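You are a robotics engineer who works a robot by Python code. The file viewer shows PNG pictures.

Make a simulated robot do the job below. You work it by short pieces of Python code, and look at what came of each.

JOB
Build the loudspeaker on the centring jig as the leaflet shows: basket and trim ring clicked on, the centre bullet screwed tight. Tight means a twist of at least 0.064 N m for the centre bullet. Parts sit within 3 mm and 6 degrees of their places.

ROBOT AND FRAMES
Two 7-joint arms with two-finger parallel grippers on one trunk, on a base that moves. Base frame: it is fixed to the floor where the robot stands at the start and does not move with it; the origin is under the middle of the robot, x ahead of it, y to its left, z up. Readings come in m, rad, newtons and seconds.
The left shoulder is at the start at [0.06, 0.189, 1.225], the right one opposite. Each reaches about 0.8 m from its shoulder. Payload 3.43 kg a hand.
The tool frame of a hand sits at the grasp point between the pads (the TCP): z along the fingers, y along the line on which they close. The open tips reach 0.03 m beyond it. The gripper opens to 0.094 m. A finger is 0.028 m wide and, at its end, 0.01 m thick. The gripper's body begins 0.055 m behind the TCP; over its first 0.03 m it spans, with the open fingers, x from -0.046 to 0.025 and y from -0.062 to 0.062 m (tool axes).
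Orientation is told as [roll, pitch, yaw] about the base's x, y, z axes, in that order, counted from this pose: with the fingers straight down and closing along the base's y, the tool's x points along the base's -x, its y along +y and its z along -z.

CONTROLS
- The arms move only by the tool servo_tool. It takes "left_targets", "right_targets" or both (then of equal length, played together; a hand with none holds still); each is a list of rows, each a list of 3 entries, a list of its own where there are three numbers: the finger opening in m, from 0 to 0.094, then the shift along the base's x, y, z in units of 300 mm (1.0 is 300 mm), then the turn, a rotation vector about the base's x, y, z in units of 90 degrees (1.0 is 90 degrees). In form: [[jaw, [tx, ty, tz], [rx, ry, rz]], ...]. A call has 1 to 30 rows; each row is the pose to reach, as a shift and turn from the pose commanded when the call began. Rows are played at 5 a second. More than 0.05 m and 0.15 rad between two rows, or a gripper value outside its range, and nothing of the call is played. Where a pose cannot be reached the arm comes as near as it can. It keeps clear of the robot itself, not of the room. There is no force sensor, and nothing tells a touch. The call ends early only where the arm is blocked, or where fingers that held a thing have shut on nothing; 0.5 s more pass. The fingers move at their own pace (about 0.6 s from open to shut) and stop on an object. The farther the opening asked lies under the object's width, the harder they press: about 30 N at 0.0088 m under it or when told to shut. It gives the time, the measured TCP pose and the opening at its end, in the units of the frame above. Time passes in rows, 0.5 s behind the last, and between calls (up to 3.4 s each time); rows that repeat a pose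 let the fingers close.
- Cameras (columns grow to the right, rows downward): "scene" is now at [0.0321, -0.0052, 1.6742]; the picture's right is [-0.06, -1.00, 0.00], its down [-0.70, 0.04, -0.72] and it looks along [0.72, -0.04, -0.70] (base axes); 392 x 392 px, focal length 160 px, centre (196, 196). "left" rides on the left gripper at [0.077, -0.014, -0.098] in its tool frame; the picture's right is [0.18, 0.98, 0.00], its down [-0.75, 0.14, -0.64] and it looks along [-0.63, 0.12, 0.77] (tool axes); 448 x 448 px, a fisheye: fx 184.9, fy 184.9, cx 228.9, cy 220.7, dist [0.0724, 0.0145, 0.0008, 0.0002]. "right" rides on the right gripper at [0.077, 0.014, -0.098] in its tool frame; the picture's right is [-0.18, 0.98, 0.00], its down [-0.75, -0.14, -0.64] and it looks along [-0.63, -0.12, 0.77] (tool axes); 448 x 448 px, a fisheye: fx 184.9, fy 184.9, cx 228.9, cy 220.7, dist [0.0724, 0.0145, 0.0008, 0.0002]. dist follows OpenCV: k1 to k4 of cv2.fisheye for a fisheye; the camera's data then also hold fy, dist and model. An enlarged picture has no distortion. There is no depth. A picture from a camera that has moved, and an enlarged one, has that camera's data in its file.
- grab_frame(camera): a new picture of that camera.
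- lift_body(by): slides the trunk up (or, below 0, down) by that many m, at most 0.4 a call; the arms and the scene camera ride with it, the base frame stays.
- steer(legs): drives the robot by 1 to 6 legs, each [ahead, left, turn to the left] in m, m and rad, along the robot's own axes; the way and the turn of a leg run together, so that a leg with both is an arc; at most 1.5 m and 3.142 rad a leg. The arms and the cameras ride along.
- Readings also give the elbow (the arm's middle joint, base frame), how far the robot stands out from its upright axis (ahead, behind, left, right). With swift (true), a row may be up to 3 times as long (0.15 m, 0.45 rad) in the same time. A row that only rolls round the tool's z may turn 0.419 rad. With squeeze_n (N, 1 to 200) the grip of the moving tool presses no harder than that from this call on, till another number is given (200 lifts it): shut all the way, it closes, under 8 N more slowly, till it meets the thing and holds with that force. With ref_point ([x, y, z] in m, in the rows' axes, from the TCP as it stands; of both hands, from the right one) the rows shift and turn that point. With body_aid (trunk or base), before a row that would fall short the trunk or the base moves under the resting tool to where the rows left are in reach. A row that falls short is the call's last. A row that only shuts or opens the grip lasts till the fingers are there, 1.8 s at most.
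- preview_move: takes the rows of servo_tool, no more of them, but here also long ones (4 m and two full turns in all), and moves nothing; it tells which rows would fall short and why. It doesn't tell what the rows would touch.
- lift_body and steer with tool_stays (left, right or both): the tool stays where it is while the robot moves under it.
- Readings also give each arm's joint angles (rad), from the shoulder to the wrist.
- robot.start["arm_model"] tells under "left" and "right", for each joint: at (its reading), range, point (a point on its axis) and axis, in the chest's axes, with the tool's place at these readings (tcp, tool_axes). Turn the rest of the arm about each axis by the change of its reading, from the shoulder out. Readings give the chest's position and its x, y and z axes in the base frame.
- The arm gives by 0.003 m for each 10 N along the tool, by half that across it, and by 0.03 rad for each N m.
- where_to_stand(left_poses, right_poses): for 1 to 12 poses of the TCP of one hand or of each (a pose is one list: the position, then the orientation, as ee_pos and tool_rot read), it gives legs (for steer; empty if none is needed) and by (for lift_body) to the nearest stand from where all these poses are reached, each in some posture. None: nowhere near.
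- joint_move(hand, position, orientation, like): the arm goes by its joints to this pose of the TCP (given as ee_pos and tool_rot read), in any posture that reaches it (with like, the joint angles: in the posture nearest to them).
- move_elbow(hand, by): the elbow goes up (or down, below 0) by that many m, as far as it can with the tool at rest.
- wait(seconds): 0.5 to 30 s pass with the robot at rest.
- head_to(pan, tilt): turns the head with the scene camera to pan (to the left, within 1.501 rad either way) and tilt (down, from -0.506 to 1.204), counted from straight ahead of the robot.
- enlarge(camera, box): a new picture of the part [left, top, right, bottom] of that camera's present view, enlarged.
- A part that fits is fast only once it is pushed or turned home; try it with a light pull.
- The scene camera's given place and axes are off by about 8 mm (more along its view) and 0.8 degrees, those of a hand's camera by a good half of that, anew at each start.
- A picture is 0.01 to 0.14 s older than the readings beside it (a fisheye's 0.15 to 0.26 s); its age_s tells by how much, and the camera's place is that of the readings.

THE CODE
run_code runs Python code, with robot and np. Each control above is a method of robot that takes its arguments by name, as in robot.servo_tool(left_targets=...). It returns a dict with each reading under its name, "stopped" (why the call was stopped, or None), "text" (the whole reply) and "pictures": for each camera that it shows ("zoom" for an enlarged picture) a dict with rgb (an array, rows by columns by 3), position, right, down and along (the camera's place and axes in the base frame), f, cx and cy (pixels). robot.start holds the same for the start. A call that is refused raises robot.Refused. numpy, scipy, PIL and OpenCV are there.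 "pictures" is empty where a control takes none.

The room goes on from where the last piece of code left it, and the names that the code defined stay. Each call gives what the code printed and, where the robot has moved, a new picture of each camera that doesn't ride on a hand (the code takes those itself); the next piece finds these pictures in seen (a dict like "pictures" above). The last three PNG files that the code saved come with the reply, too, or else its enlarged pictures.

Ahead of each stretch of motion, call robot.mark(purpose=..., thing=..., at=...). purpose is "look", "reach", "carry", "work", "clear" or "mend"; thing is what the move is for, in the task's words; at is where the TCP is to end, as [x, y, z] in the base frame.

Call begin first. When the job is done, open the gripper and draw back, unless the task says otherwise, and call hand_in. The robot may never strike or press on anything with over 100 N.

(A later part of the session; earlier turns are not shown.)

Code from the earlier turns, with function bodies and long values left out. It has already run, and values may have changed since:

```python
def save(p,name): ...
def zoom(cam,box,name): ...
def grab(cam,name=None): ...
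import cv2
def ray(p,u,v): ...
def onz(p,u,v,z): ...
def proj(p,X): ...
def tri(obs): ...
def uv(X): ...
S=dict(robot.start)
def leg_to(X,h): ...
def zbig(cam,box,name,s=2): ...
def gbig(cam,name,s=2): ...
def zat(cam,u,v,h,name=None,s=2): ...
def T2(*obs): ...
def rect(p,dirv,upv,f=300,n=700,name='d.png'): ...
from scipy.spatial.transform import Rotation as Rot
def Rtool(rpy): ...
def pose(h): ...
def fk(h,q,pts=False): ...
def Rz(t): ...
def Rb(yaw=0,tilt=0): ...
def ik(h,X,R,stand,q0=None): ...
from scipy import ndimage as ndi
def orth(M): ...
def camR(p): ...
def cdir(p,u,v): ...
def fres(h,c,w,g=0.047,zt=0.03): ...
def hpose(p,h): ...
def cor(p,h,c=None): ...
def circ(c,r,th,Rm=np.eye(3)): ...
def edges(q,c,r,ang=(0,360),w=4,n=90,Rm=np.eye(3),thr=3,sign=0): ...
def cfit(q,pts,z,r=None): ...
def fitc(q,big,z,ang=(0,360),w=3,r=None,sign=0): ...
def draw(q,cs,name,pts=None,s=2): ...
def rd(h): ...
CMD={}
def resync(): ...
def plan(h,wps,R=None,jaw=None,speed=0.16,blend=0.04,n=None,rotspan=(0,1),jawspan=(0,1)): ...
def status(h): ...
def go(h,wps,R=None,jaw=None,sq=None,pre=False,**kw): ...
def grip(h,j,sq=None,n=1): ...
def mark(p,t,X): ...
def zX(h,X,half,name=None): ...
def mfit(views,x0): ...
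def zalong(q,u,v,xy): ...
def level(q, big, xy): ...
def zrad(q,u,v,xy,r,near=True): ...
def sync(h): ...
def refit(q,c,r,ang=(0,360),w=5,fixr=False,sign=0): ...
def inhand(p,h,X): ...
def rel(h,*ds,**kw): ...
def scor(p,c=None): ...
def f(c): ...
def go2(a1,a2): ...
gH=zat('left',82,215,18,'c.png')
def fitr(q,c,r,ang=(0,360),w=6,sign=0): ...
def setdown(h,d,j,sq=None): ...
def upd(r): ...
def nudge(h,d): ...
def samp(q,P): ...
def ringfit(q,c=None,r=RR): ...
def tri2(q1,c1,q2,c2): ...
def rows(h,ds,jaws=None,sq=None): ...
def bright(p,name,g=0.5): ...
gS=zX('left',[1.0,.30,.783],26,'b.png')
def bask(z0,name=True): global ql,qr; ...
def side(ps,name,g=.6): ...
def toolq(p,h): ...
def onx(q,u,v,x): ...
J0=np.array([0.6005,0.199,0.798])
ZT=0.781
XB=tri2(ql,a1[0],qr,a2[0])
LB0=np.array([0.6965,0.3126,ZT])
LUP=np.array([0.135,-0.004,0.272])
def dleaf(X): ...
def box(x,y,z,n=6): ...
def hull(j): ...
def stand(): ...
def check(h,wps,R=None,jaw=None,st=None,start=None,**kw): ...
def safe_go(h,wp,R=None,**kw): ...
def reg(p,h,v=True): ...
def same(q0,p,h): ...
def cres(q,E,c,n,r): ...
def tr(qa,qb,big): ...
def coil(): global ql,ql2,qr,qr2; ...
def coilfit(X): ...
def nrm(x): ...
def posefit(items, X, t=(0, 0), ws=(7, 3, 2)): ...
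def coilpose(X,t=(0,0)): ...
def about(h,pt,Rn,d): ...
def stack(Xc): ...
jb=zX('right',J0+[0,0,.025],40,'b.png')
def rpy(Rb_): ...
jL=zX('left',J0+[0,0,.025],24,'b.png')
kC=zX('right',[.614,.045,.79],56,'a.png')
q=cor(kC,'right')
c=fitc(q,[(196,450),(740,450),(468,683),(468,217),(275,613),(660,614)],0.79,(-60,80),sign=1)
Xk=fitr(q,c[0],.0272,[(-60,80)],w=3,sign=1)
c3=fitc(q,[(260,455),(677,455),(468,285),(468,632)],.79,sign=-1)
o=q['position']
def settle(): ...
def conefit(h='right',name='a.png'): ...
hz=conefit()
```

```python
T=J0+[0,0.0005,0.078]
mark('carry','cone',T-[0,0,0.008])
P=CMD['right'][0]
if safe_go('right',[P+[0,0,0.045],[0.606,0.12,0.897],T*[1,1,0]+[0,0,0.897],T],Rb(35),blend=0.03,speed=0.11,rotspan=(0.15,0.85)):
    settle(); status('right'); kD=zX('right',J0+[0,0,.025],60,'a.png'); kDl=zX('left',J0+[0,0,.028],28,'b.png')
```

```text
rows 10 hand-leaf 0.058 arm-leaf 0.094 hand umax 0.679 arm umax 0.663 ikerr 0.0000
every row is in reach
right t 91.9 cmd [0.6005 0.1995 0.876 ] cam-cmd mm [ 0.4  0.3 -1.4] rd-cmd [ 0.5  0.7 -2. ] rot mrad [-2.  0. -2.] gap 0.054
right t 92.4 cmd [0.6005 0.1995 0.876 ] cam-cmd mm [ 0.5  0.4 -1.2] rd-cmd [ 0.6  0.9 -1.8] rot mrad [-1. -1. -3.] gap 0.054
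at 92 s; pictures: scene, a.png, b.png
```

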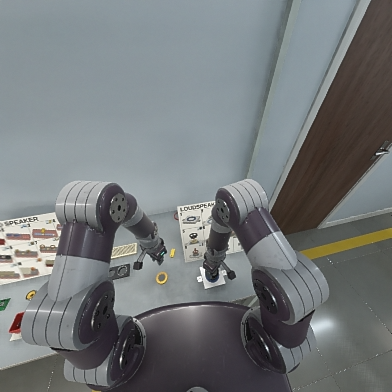

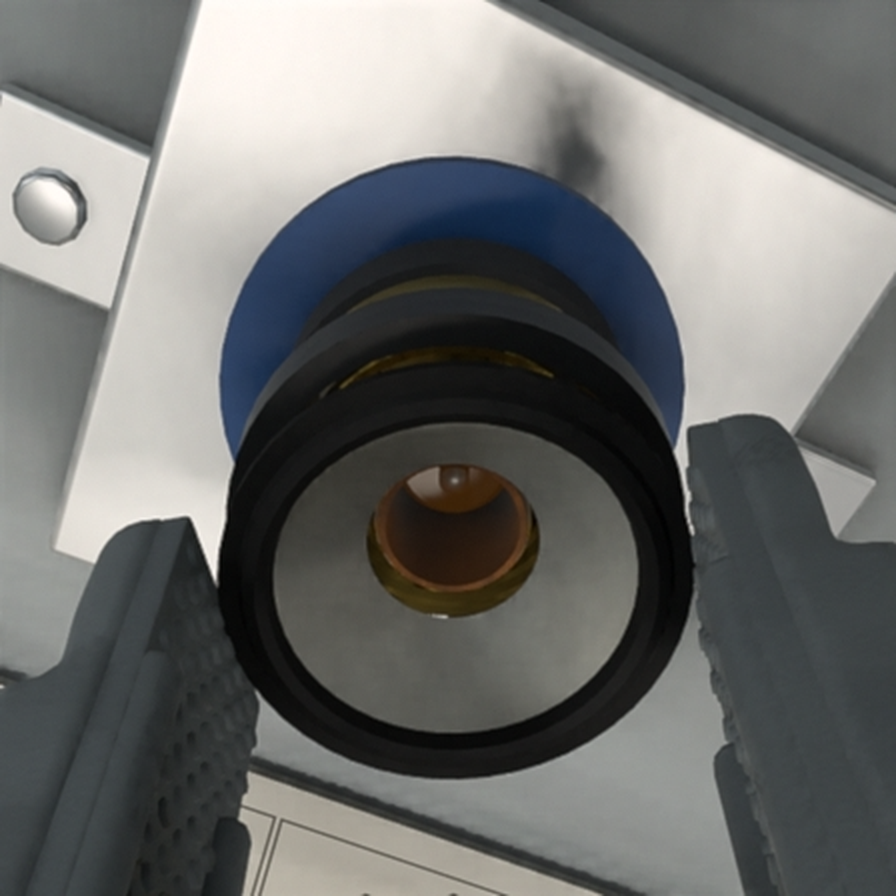

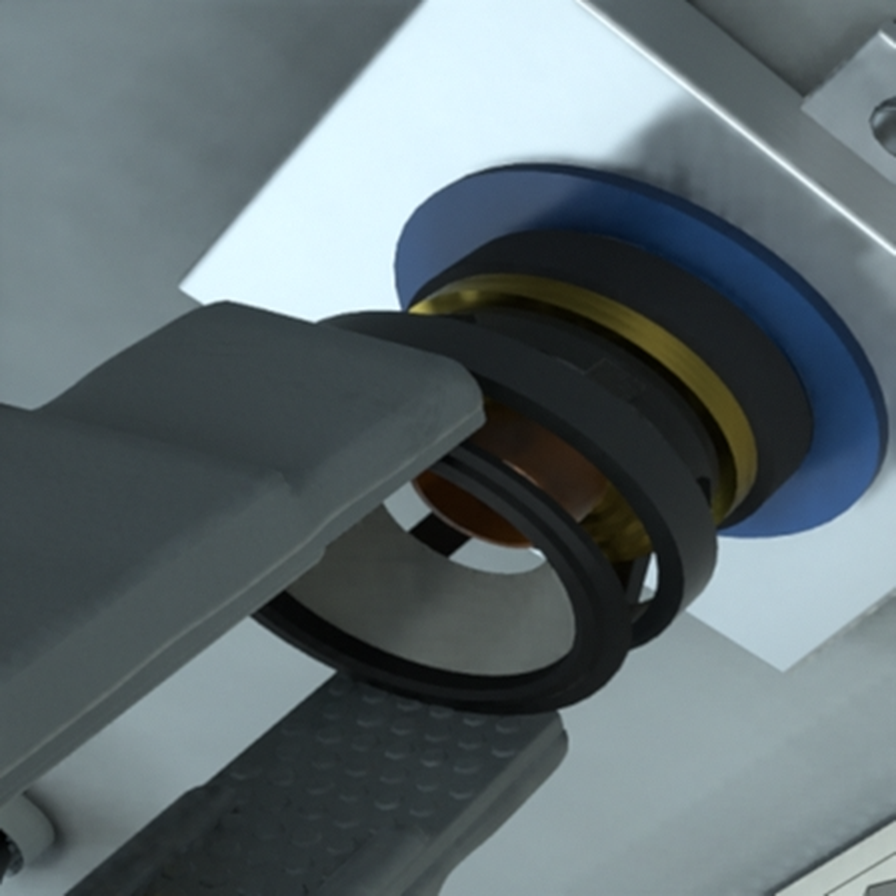

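```python
qr=reg(kD,'right'); ql=reg(kDl,'left'); z=J0[2]
h1=fitc(qr,[(453,464),(366,541),(539,541),(453,617)],z+.038); h2=fitc(ql,[(384,507),(410,535),(450,560),(505,574),(543,564)],z+.038,(-150,-40),r=.0106); print('hole',h1[1],h1[2],h2[2]); Xh=tri2(qr,h1[0],ql,h2[0])
p1=fitc(qr,[(455,423),(273,575),(639,575),(455,733)],z+.049,sign=-1); p2=fitc(ql,[(290,592),(380,652),(490,675),(560,660),(575,620),(550,565)],z+.049,(-140,30),sign=-1); print('paper',p1[1],p2[1]); Xp=tri2(qr,p1[0],ql,p2[0])
t1=fitc(qr,[(375,520),(400,572),(453,591),(510,570),(531,520)],z+.035,(-50,120),sign=-1,r=.0095); qj=reg(jL,'left'); t2=fitc(qj,[(402,456),(368,490),(420,548),(490,567),(528,535),(480,477)],z+.035,sign=1); print('tube',t2[1]); Xt=tri2(qr,t1[0],qj,t2[0])
t3=fitc(ql,[(412,482),(425,505),(470,537),(525,547)],z+.035,(-170,-60),r=.0095); tri2(qr,t1[0],ql,t3[0])
qb=reg(jb,'right'); t4=fitc(qb,[(465,478),(499,495),(440,560),(365,588),(334,565),(390,503)],z+.035,sign=1); tri2(qb,t4[0],qj,t2[0])
b1=refit(qj,XB,.0277,(-170,-20),sign=1); b2=refit(qb,XB,.0277,(-10,140),sign=1,w=8); print('basket',b1[1],b2[1]); tri2(qb,b2[0],qj,b1[0])
```

```text
right ring [0.6016 0.1999 0.798 ] 33.92 96 0.042
left ring [0.6023 0.1986 0.798 ] 33.87 99 0.026
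hole 0.010589229431271578 0.0841168756923142 0.080264240112796
offset mm [-0.22 -0.21 38.64] miss 0.2
paper 0.02084934387041888 0.020260990630137598
offset mm [-0.21 -0.17 49.79] miss 0.6
left ring [0.6027 0.2    0.798 ] 33.69 85 0.03
tube 0.008305784130730133
offset mm [-0.51 -0.3  34.73] miss 0.2
offset mm [-0.21 -0.28 34.5 ] miss 0.6
right ring [0.6022 0.2007 0.798 ] 33.92 85 0.026
offset mm [-0.33 -0.19 34.9 ] miss 0.2
basket 0.027855141842481407 0.027870317295715596
offset mm [-0.77  0.14 38.79] miss 0.0
at 92 s; pictures: none, as the robot has not moved
```

```python
rel('right',[-0.2,0.05,-8.3],n=5); settle(); status('right')
kE=zX('right',J0+[0,0,.025],60,'a.png'); kEl=zX('left',J0+[0,0,.028],28,'b.png')
qr=reg(kE,'right'); ql=reg(kEl,'left')
p1=refit(qr,Xp-[0,0,.008],.0209,w=8,sign=-1); p2=refit(ql,Xp-[0,0,.008],.0207,(-140,30),w=8,sign=-1,fixr=True); tri2(qr,p1[0],ql,p2[0])
```

```text
right t 93.9 cmd [0.6003 0.1996 0.8677] cam-cmd mm [ 0.4 -0.2  0.1] rd-cmd [-0.2  0.8 -1.2] rot mrad [-0. -0. -1.] gap 0.054
right t 94.4 cmd [0.6003 0.1996 0.8677] cam-cmd mm [ 0.4 -0.2  0.2] rd-cmd [-0.2  0.8 -1.2] rot mrad [-0.  0. -1.] gap 0.054
right ring [0.6015 0.1996 0.798 ] 34.29 93 0.051
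left ring [0.602  0.1986 0.798 ] 33.87 97 0.03
offset mm [ 0.04 -0.1  41.32] miss 0.2
at 94 s; pictures: scene, a.png, b.png
```

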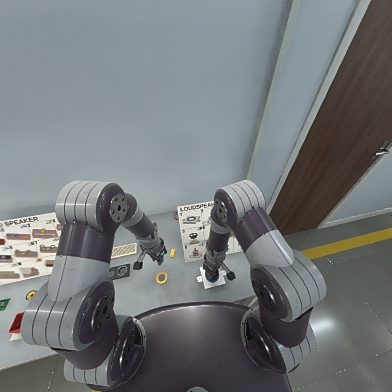

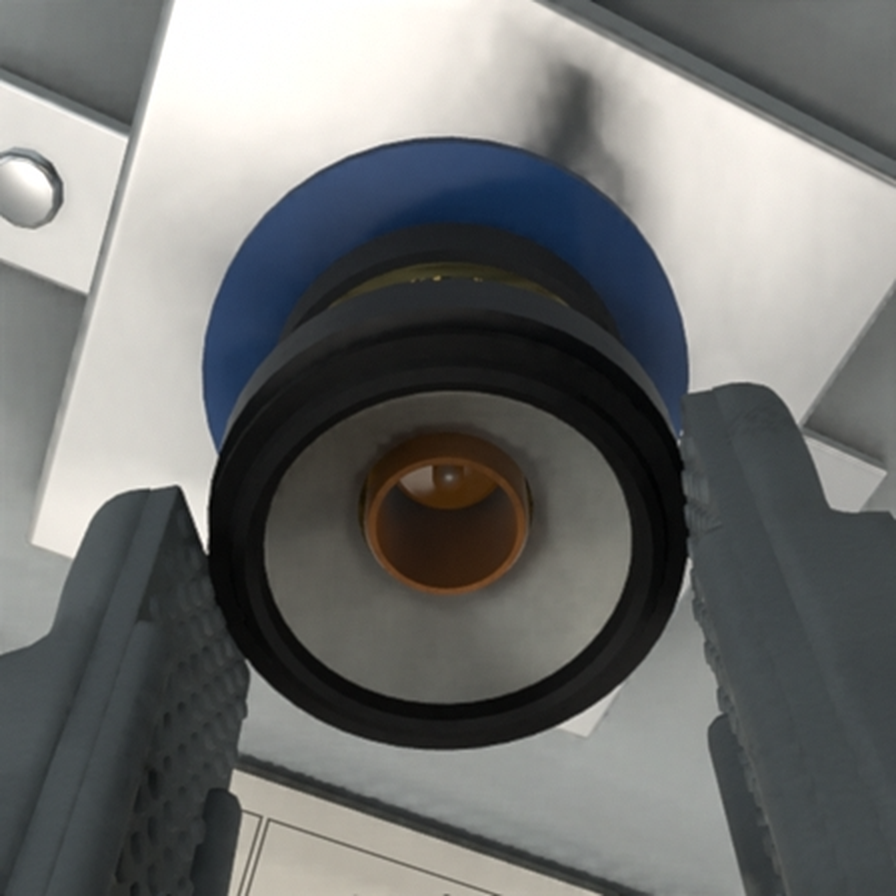

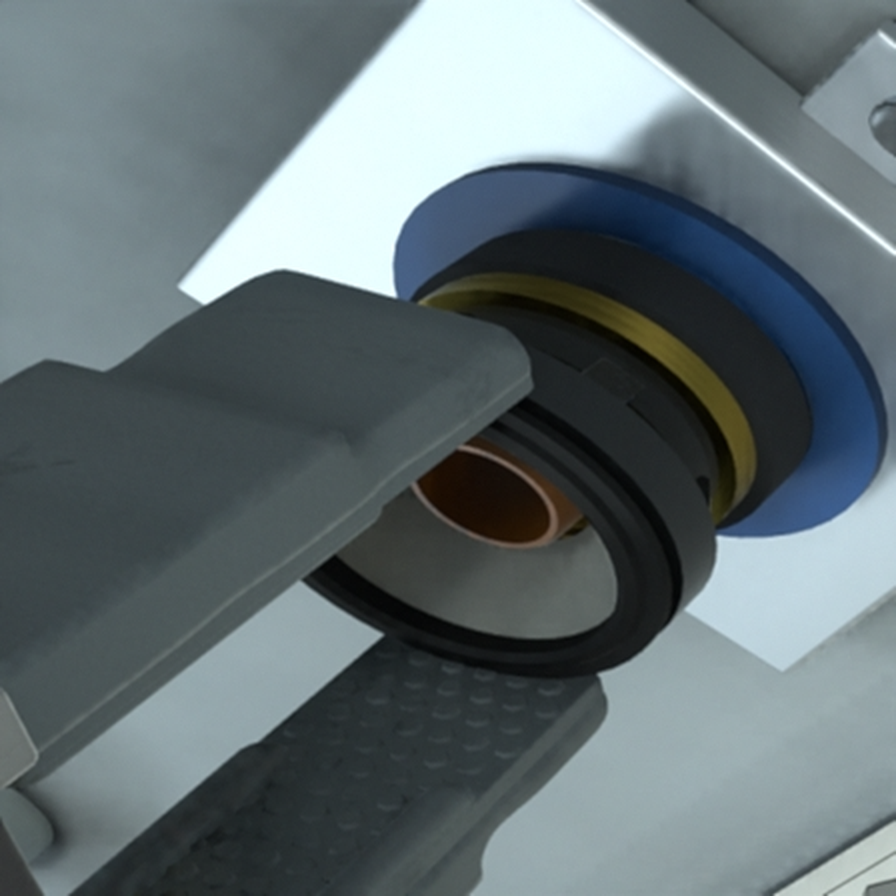

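```python
RP=np.array([0.61,0.0,0.885])
mark('clear','cone',RP)
rows('right',[[-0.6,0.15,0],[-0.6,0.15,0],[-0.6,0.15,0]],jaws=[0,0,0.066])
safe_go('right',[CMD['right'][0]+[0,0,0.035],RP+[0,0.05,0.012],RP],Rb(18),blend=0.02,speed=0.13,rotspan=(0.15,1))
settle()
kF=zX('right',J0+[0,0,.025],34,'a.png'); kFl=zX('left',J0+[0,0,.025],28,'b.png')
RG=np.array([1.000,0.2995,ZT+.0086])
for yaw in (-35,-45,-55):
    for tilt in (22,26,30):
        Rg=Rb(yaw,tilt); fw=np.array([np.cos(np.radians(yaw)),np.sin(np.radians(yaw)),0]); Tg=RG*[1,1,0]+[0,0,ZT+.0013]-fw*.004-Rg@np.array([.014,0,.03])
        q_,e,Pj=ik('left',Tg,Rg,stand()); print(yaw,tilt,q_.round(2),round(np.linalg.norm(Pj[5]-Pj[1]),3),end=' ')
        check('left',[Tg],Rg,jaw=.074,start=(Tg+[0,0,.03],Rg))
```

```text
right t 95.2 cmd [0.5997 0.1997 0.8677] cam-cmd mm [-0.1  0.6 -0.7] rd-cmd [ 0.4  1.  -2.1] rot mrad [-2.  1. -1.] gap 0.0657
rows 9 hand-leaf 0.076 arm-leaf 0.121 hand umax 0.679 arm umax 0.660 ikerr 0.0000
every row is in reach
right t 97.5 cmd [0.61  0.    0.885] cam-cmd mm [ 0.8 -1.3  0.4] rd-cmd [ 0.4 -1.9 -0.2] rot mrad [ 4.  4. -2.] gap 0.0657
-35 22 [-0.15  1.46  0.02  0.72  0.2   0.58 -0.43] 0.573 rows 2 hand-leaf 0.094 arm-leaf 0.018 hand umax 1.054 arm umax 1.010 ikerr 0.0000
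-35 26 [-0.15  1.36  0.12  0.81  0.31  0.43 -0.55] 0.561 rows 2 hand-leaf 0.095 arm-leaf 0.021 hand umax 1.048 arm umax 1.001 ikerr 0.0000
-35 30 [-0.14  1.27  0.27  0.81  0.48  0.33 -0.73] 0.549 rows 2 hand-leaf 0.097 arm-leaf 0.026 hand umax 1.046 arm umax 0.993 ikerr 0.0000
-45 22 [-0.13  1.5  -0.    0.67  0.29  0.66 -0.69] 0.579 rows 2 hand-leaf 0.110 arm-leaf 0.029 hand umax 1.061 arm umax 1.015 ikerr 0.0000
-45 26 [-0.12  1.4   0.11  0.75  0.43  0.53 -0.83] 0.567 rows 2 hand-leaf 0.107 arm-leaf 0.034 hand umax 1.056 arm umax 1.008 ikerr 0.0000
-45 30 [-0.1   1.3   0.27  0.74  0.61  0.45 -1.01] 0.556 rows 2 hand-leaf 0.104 arm-leaf 0.041 hand umax 1.051 arm umax 1.001 ikerr 0.0000
-55 22 [-0.11  1.58 -0.06  0.57  0.34  0.77 -0.9 ] 0.586 rows 2 hand-leaf 0.113 arm-leaf 0.038 hand umax 1.065 arm umax 1.022 ikerr 0.0000
-55 26 [-0.09  1.47  0.05  0.67  0.48  0.65 -1.04] 0.576 rows 2 hand-leaf 0.112 arm-leaf 0.046 hand umax 1.061 arm umax 1.016 ikerr 0.0000
-55 30 [-0.08  1.38  0.18  0.69  0.64  0.58 -1.21] 0.566 rows 2 hand-leaf 0.112 arm-leaf 0.054 hand umax 1.057 arm umax 1.010 ikerr 0.0000
at 98 s; pictures: scene, a.png, b.png
```

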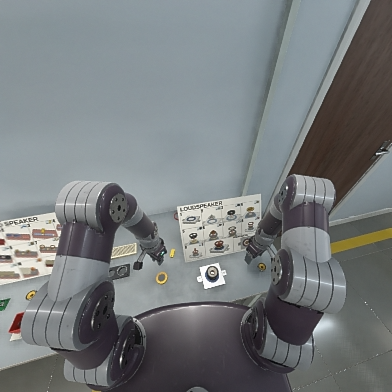

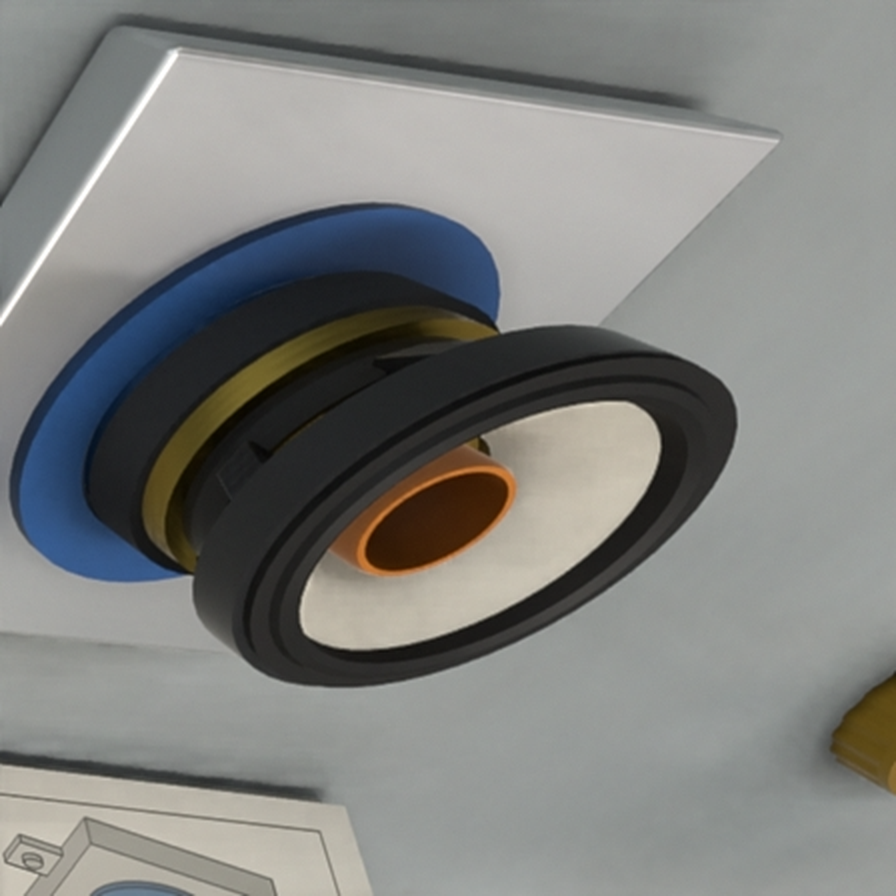

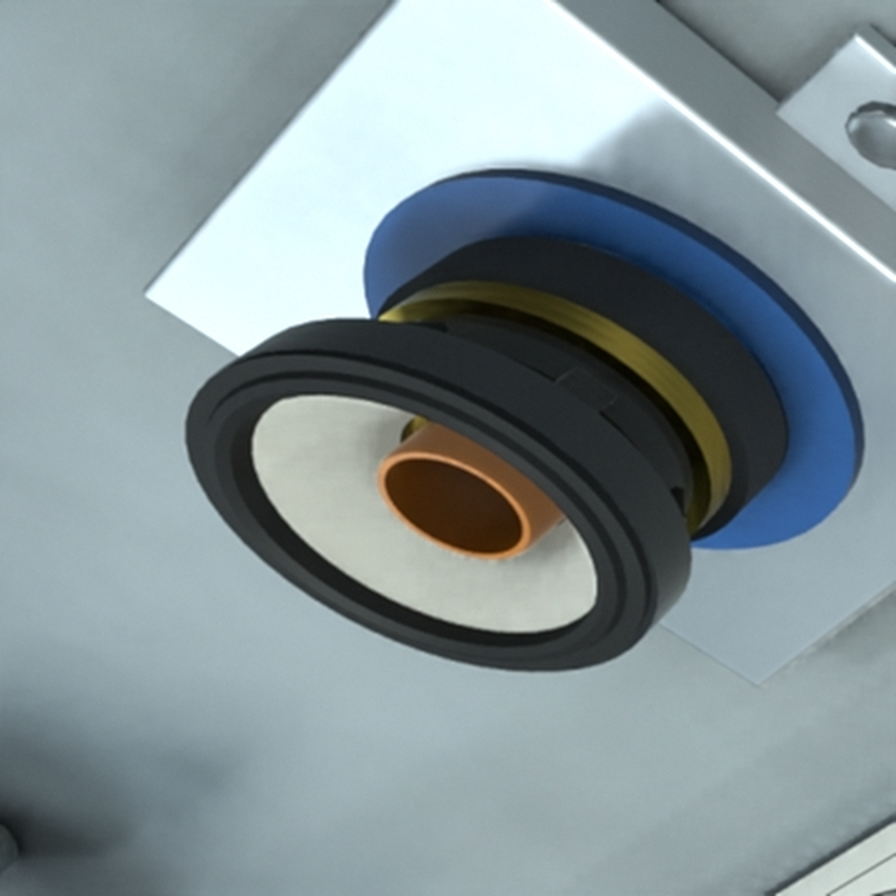

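```python
qr=reg(kF,'right'); ql=reg(kFl,'left')
p1=fitc(qr,[(300,610),(360,650),(520,600),(660,445),(610,401),(430,462)],z+.0385,sign=-1); p2=fitc(ql,[(251,440),(310,394),(480,440),(597,585),(510,633),(340,570)],z+.0385,sign=-1); print('cone'); XK=tri2(qr,p1[0],ql,p2[0])
yaw=-40; Rg=Rb(yaw,28); fw=np.array([np.cos(np.radians(yaw)),np.sin(np.radians(yaw)),0]); CN=np.array([.014,0,.03]); Tg=RG*[1,1,0]+[0,0,ZT+.0013]-fw*.004-Rg@CN; print(Tg)
wp=[[0.87,0.42,0.88],Tg+[-0.015,0.03,0.04],Tg+[-0.002,0.002,0.018]]
kw=dict(jaw=0.074,jawspan=(.1,.7),blend=0.05,speed=0.13,rotspan=(0.1,0.7))
check('left',wp,Rg,**kw); go('left',wp,Rg,pre=True,**kw)
sF=zbig('scene',[160,192,196,228],'a.png'); print(2*proj(scor(sF),LB0+LUP))
```

```text
right ring [0.601  0.2006 0.798 ] 34.01 126 0.084
left ring [0.602  0.1985 0.798 ] 33.89 127 0.026
cone
offset mm [-1.07  0.73 38.61] miss 0.2
[0.9956 0.3032 0.8154]
rows 15 hand-leaf 0.042 arm-leaf 0.033 hand umax 1.047 arm umax 0.999 ikerr 0.0000
every row is in reach
[370.1641 342.6754]
at 98 s; pictures: scene, a.png
```

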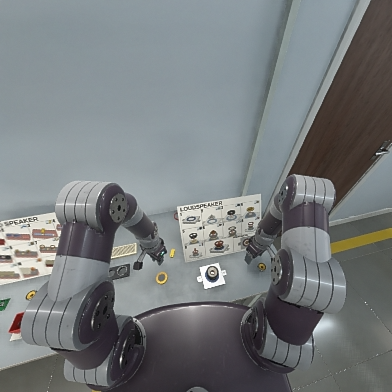

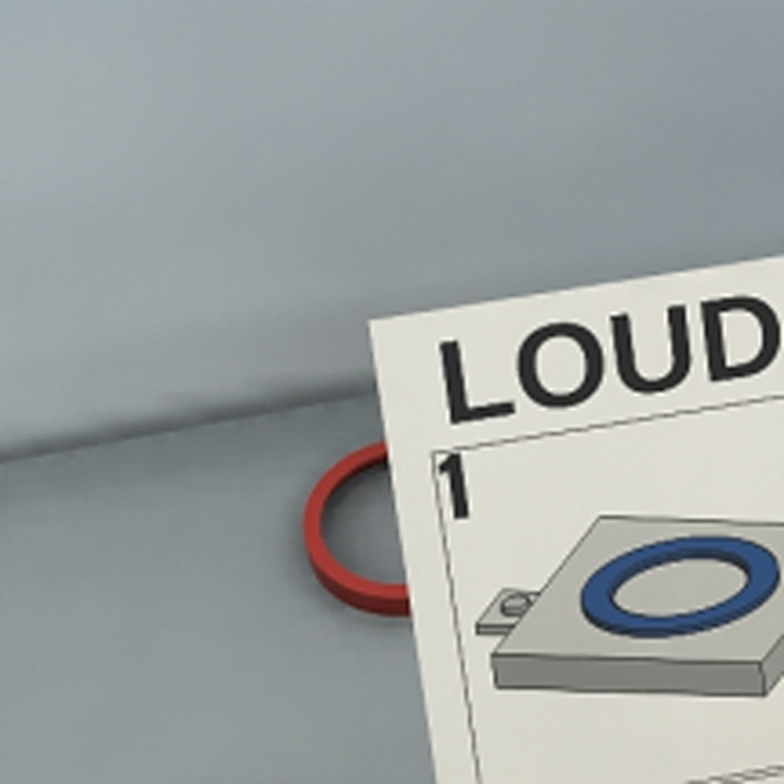

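```python
mark('reach','trim ring',Tg)
go('left',wp,Rg,**kw); settle(); status('left'); print(S['left_joint angles'])
gX=zX('left',RG-[0,0,.004],56,'a.png'); sG=zbig('scene',[140,190,200,250],'b.png')
```

```text
left t 101.4 cmd [0.9936 0.3052 0.8334] cam-cmd mm [-0.5 -1.8 -1.2] rd-cmd [ 0.4 -1.  -2.6] rot mrad [ 1. -0.  2.] gap 0.0742
left t 101.9 cmd [0.9936 0.3052 0.8334] cam-cmd mm [-0.6 -1.9 -1.2] rd-cmd [ 0.4 -1.1 -2.6] rot mrad [ 0. -1.  2.] gap 0.0742
[-0.12, 1.234, 0.239, 0.84, 0.482, 0.412, -0.81]
at 102 s; pictures: scene, a.png, b.png
```

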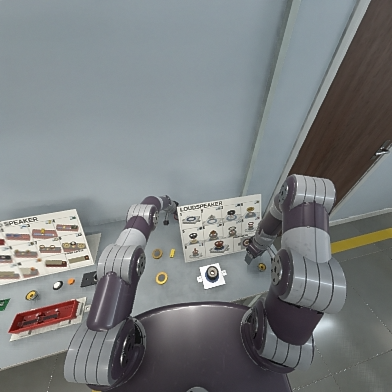

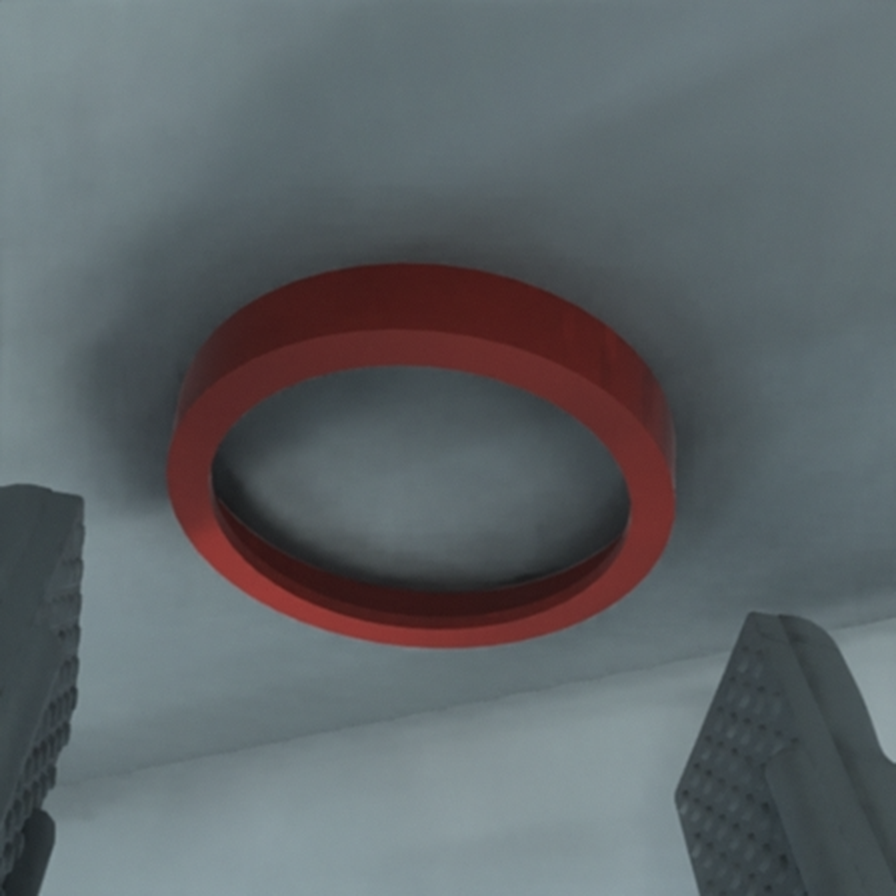

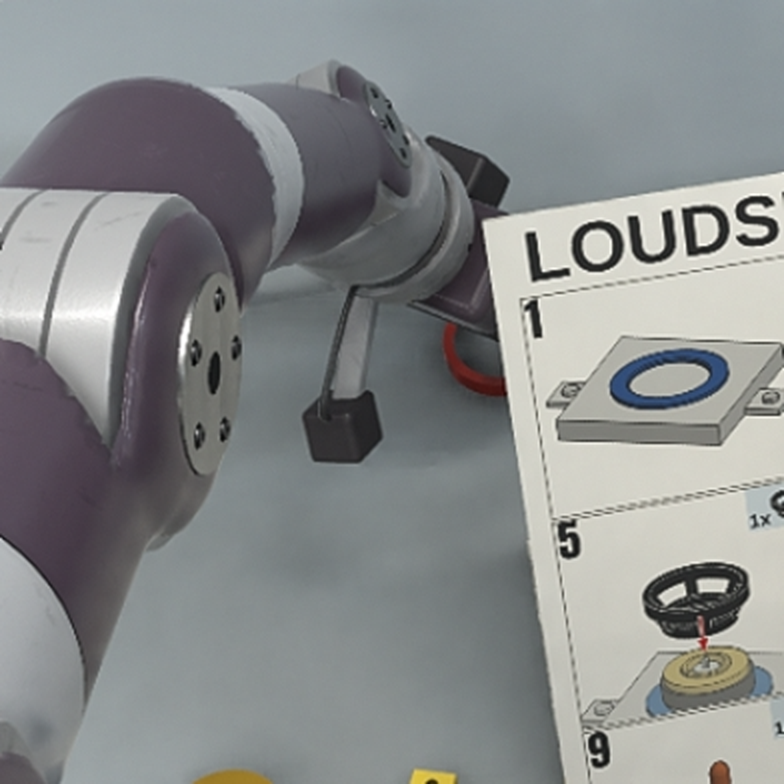

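```python
for p,pts in ((gH,[(280,262),(129,365),(300,575),(610,681),(757,575),(600,372)]),(gS,[(290,270),(112,385),(290,612),(580,701),(752,600),(580,365)])):
    q=cor(p,'left'); print(fitc(q,pts,RG[2])[:3])
q=cor(gX,'left'); g1_=fitc(q,[(420,329),(168,480),(290,617),(445,648),(600,612),(675,510)],RG[2]); print(g1_[:3])
g2_=fitc(q,[(410,365),(211,475),(440,629),(632,510)],RG[2]); print(g2_[:3],zrad(q,412,263,g1_[0],g1_[1]))
X=fitr(q,g1_[0],.0299,w=3)[0]; P,R=hpose(gX,'left'); print(X,'move',(X-[0,0,.0086-.0013]-fw*.004-(P+R@CN))*1000)
print('lip',zrad(q,440,615,g1_[0],g2_[1],False),'skirt r',np.linalg.norm(onz(q,440/2,592/2,ZT)[:2]-g1_[0][:2]))
```

```text
(array([1.0008, 0.2984, 0.7896]), np.float64(0.03005561703797903), 0.0326065868006091)
(array([1.0026, 0.2954, 0.7896]), np.float64(0.030481714399118447), 0.06067310349912661)
(array([0.9992, 0.2974, 0.7896]), np.float64(0.029832289534315024), 0.03398038976722487)
(array([0.9992, 0.2974, 0.7896]), np.float64(0.024933995283860786), 0.036329487332106836) 0.7809091603986841
[0.9994 0.2973 0.7894] move [  1.9528  -2.3413 -17.0413]
lip 0.7873388866962782 skirt r 0.028924228411745245
at 102 s; pictures: none, as the robot has not moved
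```

```python
rel('left',[2.3,-2.6,-7],[2.3,-2.6,-17.3],jaw=0.069,n=4); settle(); status('left')
def ringin(name='a.png',guess=None):
    p=zX('left',RG-[0,0,.004],60,name); q=cor(p,'left'); c=refit(q,np.array([.9997,.2971,.789]),.03,(-110,30),w=8); X=fitr(q,c[0],.030,[(-100,20),(85,195)],w=3); P,R=hpose(p,'left')
    print(X,'to go',(X[0]-[0,0,.0086-.0013]-fw*.004-(P+R@CN))*1000); return inhand(p,'left',X[0])
hz=ringin(); print(hz)
```

```text
left t 103.4 cmd [0.9959 0.3026 0.8161] cam-cmd mm [-0.2 -1.2 -0.2] rd-cmd [-1.  -1.3  0.6] rot mrad [ 3.  3. -0.] gap 0.0678
left t 103.9 cmd [0.9959 0.3026 0.8161] cam-cmd mm [-0.3 -1.2 -0.2] rd-cmd [-1.  -1.3  0.7] rot mrad [ 3.  2. -0.] gap 0.0678
(array([1.0013, 0.2978, 0.7886]), 0.03111378011939718, 180) to go [ 1.3427  0.0118 -1.5766]
[0.0069 0.0009 0.0273]
at 104 s; pictures: scene, a.png
```

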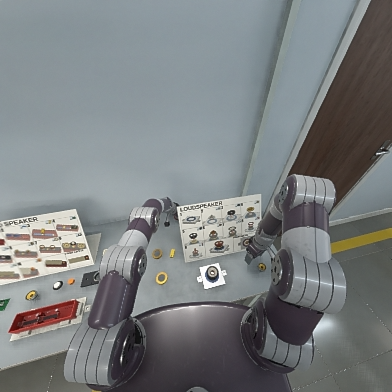

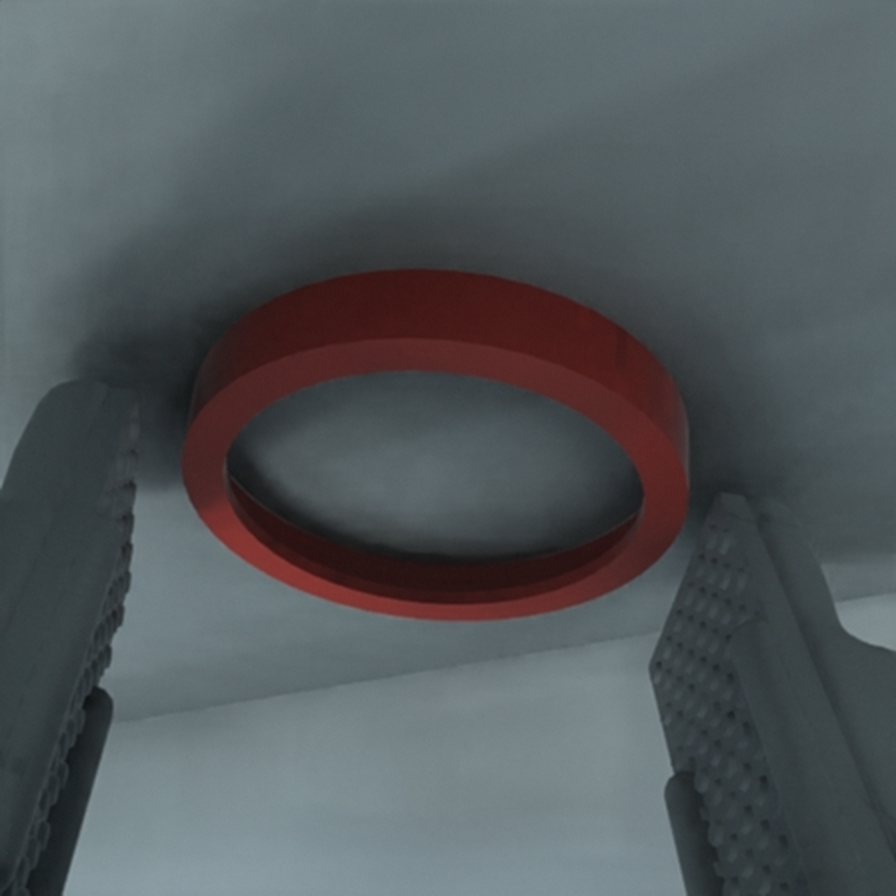

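```python
rows('left',[[2.0,-0.5,-1.6],[2.0,-0.5,-1.6]],jaws=[.069,0.0],sq=25); settle()
heldg=ringin(); print(heldg)
Rp=Rb(-95,28); Th=J0+[0,0.001,0.054]-Rp@heldg; print(Th)
P=CMD['left'][0]
wp=[P+[-0.004,0.006,0.03],[0.90,0.41,0.875],[0.76,0.43,0.895],[0.665,0.34,0.90],Th*[1,1,0]+[0.005,0.02,0.90],Th]
kw=dict(blend=0.04,speed=0.13,rotspan=(0.2,0.7))
check('left',wp,Rp,**kw); go('left',wp,Rp,pre=True,**kw)
```

```text
left t 104.9 cmd [0.9979 0.3021 0.8145] cam-cmd mm [ 1.2 -1.9 -0.3] rd-cmd [-0.6  0.2  0. ] rot mrad [ 4. -2.  2.] gap 0.0598
(array([1.0012, 0.295 , 0.7879]), 0.2413792547465224, 92) to go [-2.3937 -1.6666 -0.588 ]
[ 0.008  -0.0028  0.0256]
[0.6037 0.2047 0.8783]
rows 23 hand-leaf 0.038 arm-leaf 0.030 hand umax 1.051 arm umax 1.003 ikerr 0.0000
every row is in reach
at 105 s; pictures: scene, a.png
```

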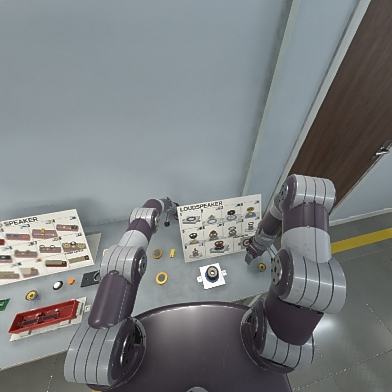

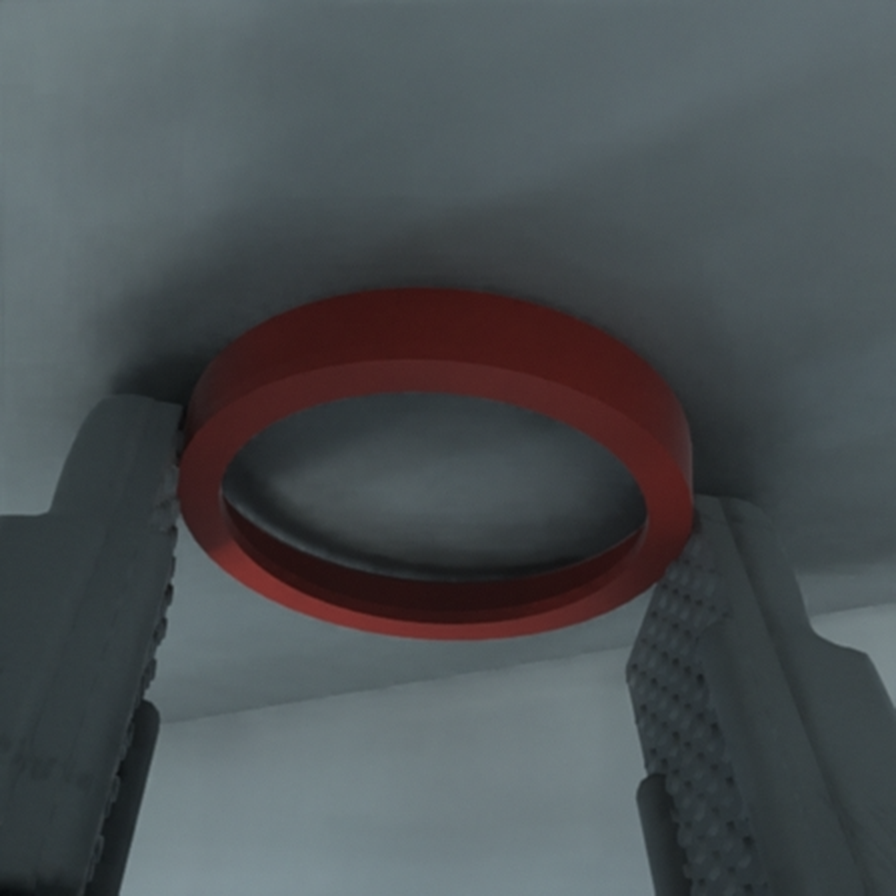

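```python
p=zX('left',RG-[0,0,.004],60); q=cor(p,'left'); P,R=hpose(p,'left')
c=fitc(q,[(420,359),(179,490),(290,606),(460,640),(620,605),(693,515)],.789,[(-100,20),(85,195)]); X=fitr(q,c[0],.0303,[(-100,20),(85,195)],w=3); print(X); heldg=inhand(p,'left',X[0]); print(heldg)
X_,Rm,t=posefit([(q,0,.0303,[(-100,20),(85,195)],0),(q,0,.0253,[(60,220),(-100,20)],0),(q,.0087,.0303,[(70,210)],0)],X[0],ws=(3,2)); print(inhand(p,'left',X_))
```

```text
(array([1.0031, 0.2968, 0.7899]), 0.17001955632094112, 175)
[ 0.0068 -0.0002  0.024 ]
top [403.63  97.36  -8.83] lean deg [0.25 0.98] scale [0.996 0.997 1.001] res 0.017
[0.0062 0.0001 0.0251]
at 105 s; pictures: 532_zoom.png
```

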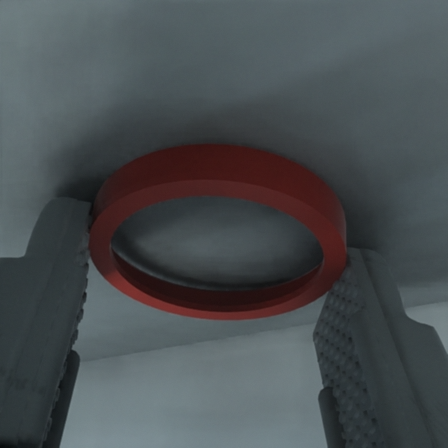

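```python
heldg=inhand(p,'left',X_); Th=J0+[0,0.001,0.0535]-Rp@heldg
P=CMD['left'][0]
wp=[P+[-0.004,0.006,0.03],[0.90,0.41,0.875],[0.76,0.43,0.895],[0.665,0.34,0.90],Th*[1,1,0]+[0.005,0.02,0.90],Th]
mark('carry','trim ring',Th-[0,0,.011])
if safe_go('left',wp,Rp,**kw):
    settle(); status('left'); print(S['left_joint angles'])
    gZ=zX('left',J0+[0,0,.028],64,'a.png'); gZr=zX('right',J0+[0,0,.028],40,'b.png')
```

```text
rows 23 hand-leaf 0.038 arm-leaf 0.030 hand umax 1.051 arm umax 1.003 ikerr 0.0000
every row is in reach
left t 110.3 cmd [0.601  0.2063 0.8766] cam-cmd mm [-0.  -1.3 -0.6] rd-cmd [-0.1  1.  -0.4] rot mrad [ 1.  3. -2.] gap 0.0598
left t 110.8 cmd [0.601  0.2063 0.8766] cam-cmd mm [ 0.2 -1.3 -0.2] rd-cmd [ 0.1  0.9 -0.1] rot mrad [-0.  2. -2.] gap 0.0598
[-0.649, 0.014, 1.344, 1.407, 1.475, 0.36, -2.244]
at 111 s; pictures: scene, a.png, b.png
```

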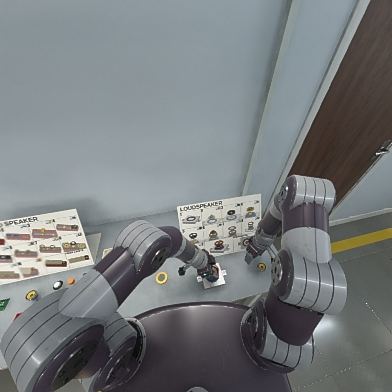

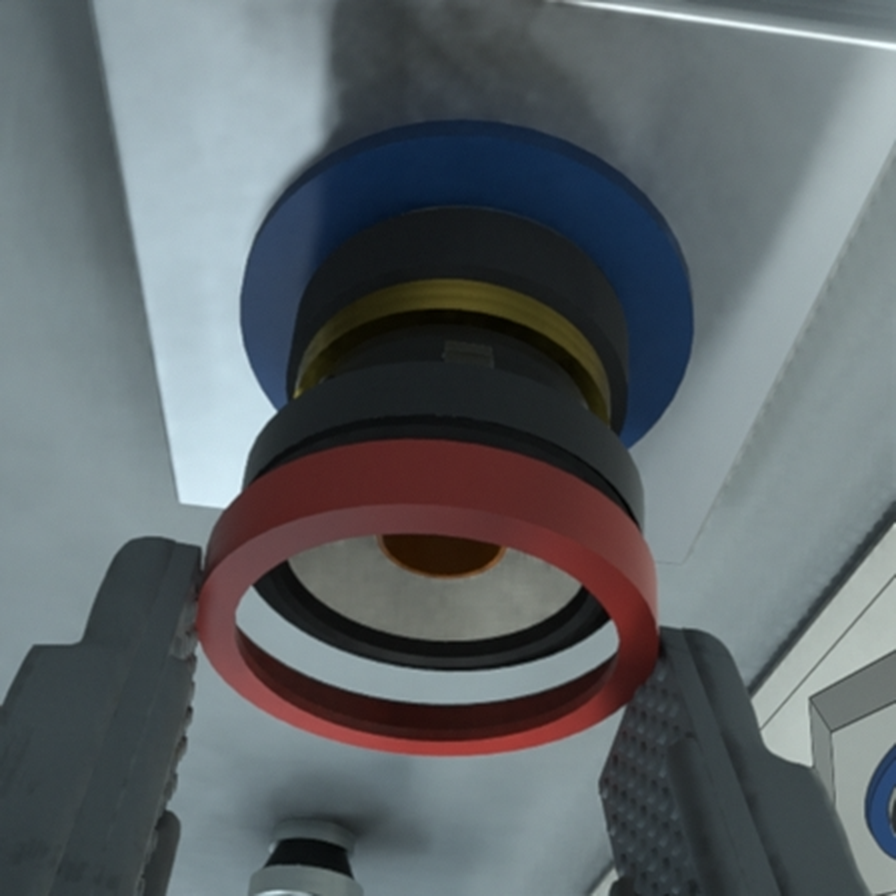

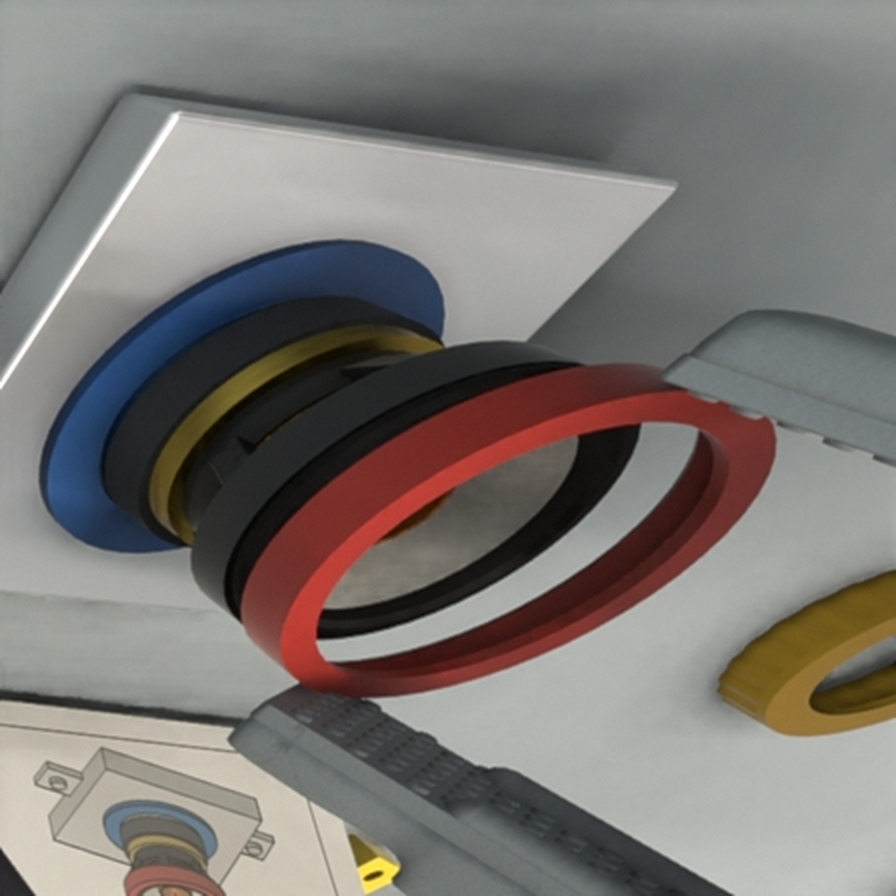

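```python
ql=reg(gZ,'left'); qr=reg(gZr,'right')
a1=fitc(ql,[(430,504),(198,620),(300,728),(450,756),(600,718),(657,640)],z+.0535,[(-150,-40)]); a2=fitc(qr,[(281,650),(380,697),(600,620),(775,440),(660,393),(450,465)],z+.0535,[(20,130)]); X=tri2(ql,a1[0],qr,a2[0])
def ringpose(X,ws=(6,3,2)):
    X,Rm,t=posefit([(ql,0,.0303,[(-155,-35)],0),(ql,.0087,.0303,[(25,145)],0),(ql,0,.0252,[(25,145)],0),(qr,0,.0303,[(20,135)],0),(qr,.0087,.0303,[(195,320)],0),(qr,0,.0252,[(195,320)],0)],X,ws=ws)
    return X,Rm,t
Xg,Rm,tl=ringpose(X)
print('basket'); Xb,_,_=posefit([(ql,0,.0278,[(25,145)],1),(qr,0,.0278,[(195,320)],1),(ql,.0074,.0278,[(10,38),(135,160)],1),(qr,.0074,.0278,[(175,205),(305,335)],1)],J0+[-.0008,.0003,.0388],ws=(3,2))
p1=refit(ql,XK,.0209,(-160,-30),sign=-1,fixr=True); p2=refit(qr,XK,.0209,(10,140),sign=-1,fixr=True); print('cone'); tri2(ql,p1[0],qr,p2[0])
cs=[(Xg,.0303,Rm),(Xb,.0278),(Xb-[0,0,.0074],.0278)]; draw(ql,cs,'a.png'); draw(qr,cs,'b.png')
```

```text
left ring [0.6017 0.1989 0.798 ] 33.7 86 0.038
right ring [0.601  0.2006 0.798 ] 34.01 126 0.087
offset mm [-2.33  0.48 54.21] miss 0.0
top [-1.04  0.83 53.92] lean deg [1.55 0.17] scale [0.988 0.998 0.997 1.001 0.998 0.99 ] res 0.04
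basket
top [-0.71 -0.45 38.35] lean deg [0.71 1.03] scale [0.993 0.983 1.009 0.996] res 0.034
cone
offset mm [-1.08  0.75 38.59] miss 0.2
at 111 s; pictures: a.png, b.png
```

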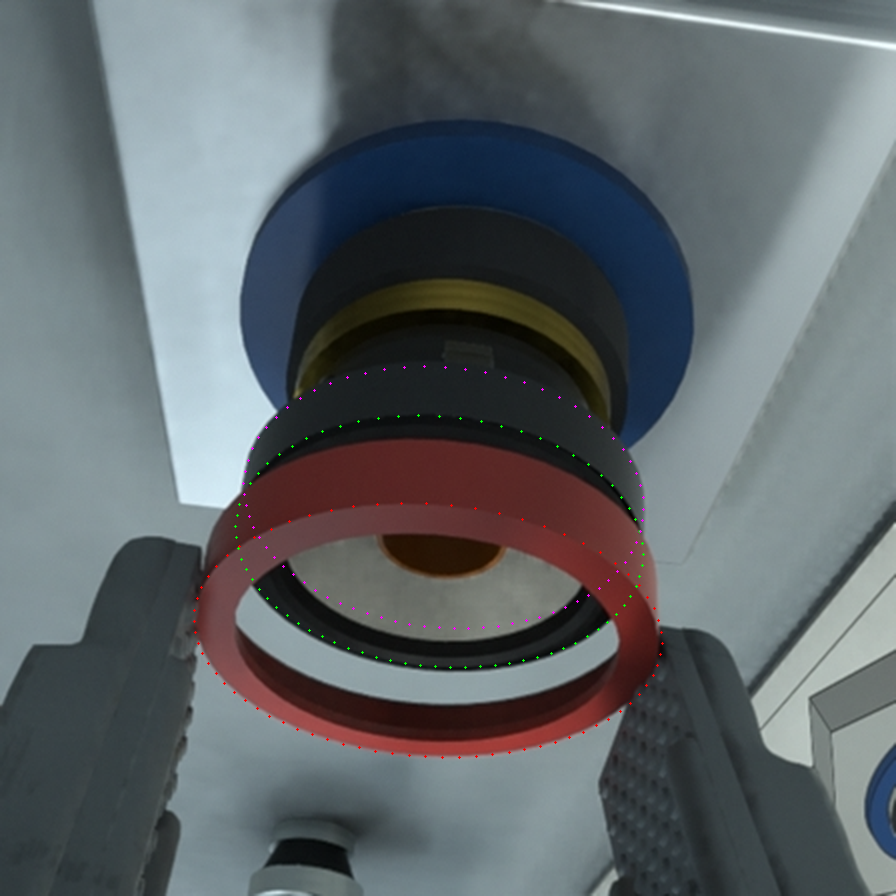

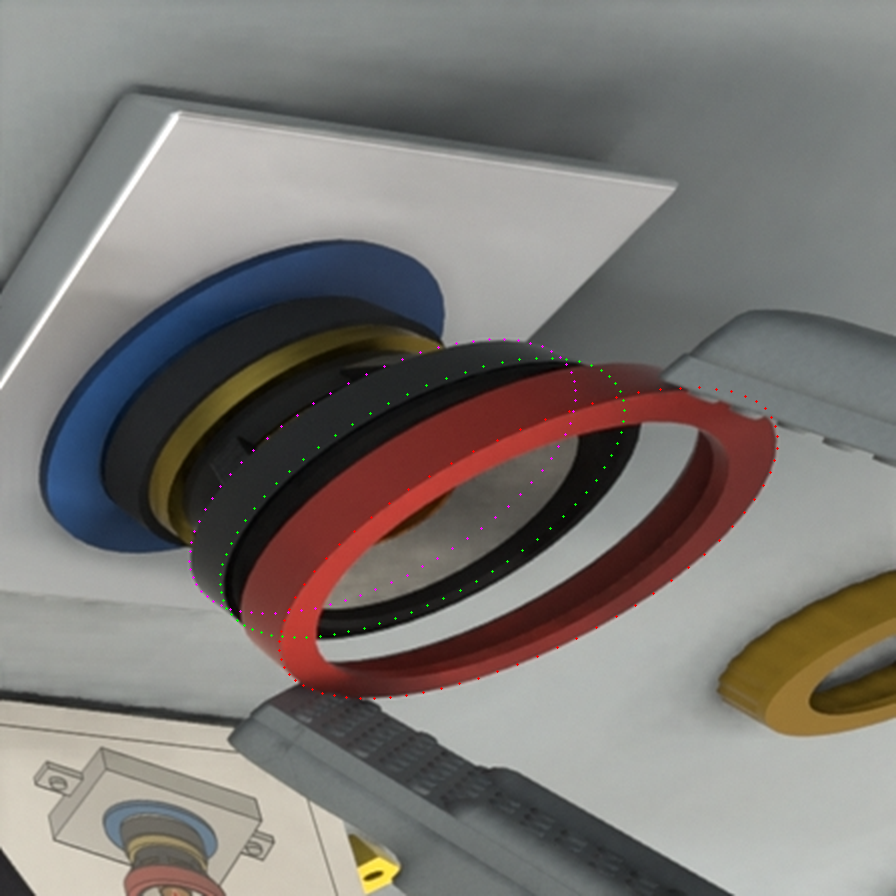

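```python
Rn=Rot.from_rotvec([-tl[0]*.8,-tl[1]*.8,0]).as_matrix()@CMD['left'][1]
hb=heldg+CMD['left'][1].T@np.array([0,0,-.0087])
T1=about('left',hb,Rn,[0.4,-0.45,-3]); T2_=about('left',hb,Rn,[0.4,-0.45,-10.3])
go('left',[T1,T2_],Rn,n=6,rotspan=(0,0.35)); settle(); status('left')
def ringlook(zexp):
    global ql,qr
    L=zX('left',J0+[0,0,.028],64); Rr=zX('right',J0+[0,0,.025],36); ql=reg(L,'left'); qr=reg(Rr,'right')
    P,R=hpose(L,'left'); P=P+ql['position']-cor(L,'left')['position']; X=P+R@heldg; print('by hand',(X-J0)*1000)
    Xg,Rm,tl=ringpose(X if zexp is None else J0+[-.0008,.0003,zexp],ws=(7,4,2)); print('in hand',R.T@(Xg-P))
    cs=[(Xg,.0303,Rm),(Xg-Rm[:,2]*.0087,.0303,Rm),(J0+[-.0007,.0003,.0124],.0229)]; draw(ql,cs,'a.png'); draw(qr,cs,'b.png'); return Xg
Xg=ringlook(None)
```

```text
left t 112.5 cmd [0.6006 0.2058 0.8663] cam-cmd mm [-0.7 -1.5  0.3] rd-cmd [-1.  -0.8  0.2] rot mrad [ 4.  3. -2.] gap 0.0598
left t 113.0 cmd [0.6006 0.2058 0.8663] cam-cmd mm [-0.4 -0.5 -0.8] rd-cmd [-0.6 -0.4  0.4] rot mrad [ 2.  4. -2.] gap 0.0598
left ring [0.6016 0.2012 0.798 ] 33.27 84 0.032
right ring [0.6016 0.2005 0.798 ] 34.01 126 0.07
by hand [-1.4136 -1.0414 43.4961]
top [-1.31  0.71 44.42] lean deg [0.41 0.03] scale [0.988 0.985 0.981 1.007 0.996 1.191] res 0.044
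in hand [0.0073 0.0001 0.0235]
at 113 s; pictures: scene, a.png, b.png
```

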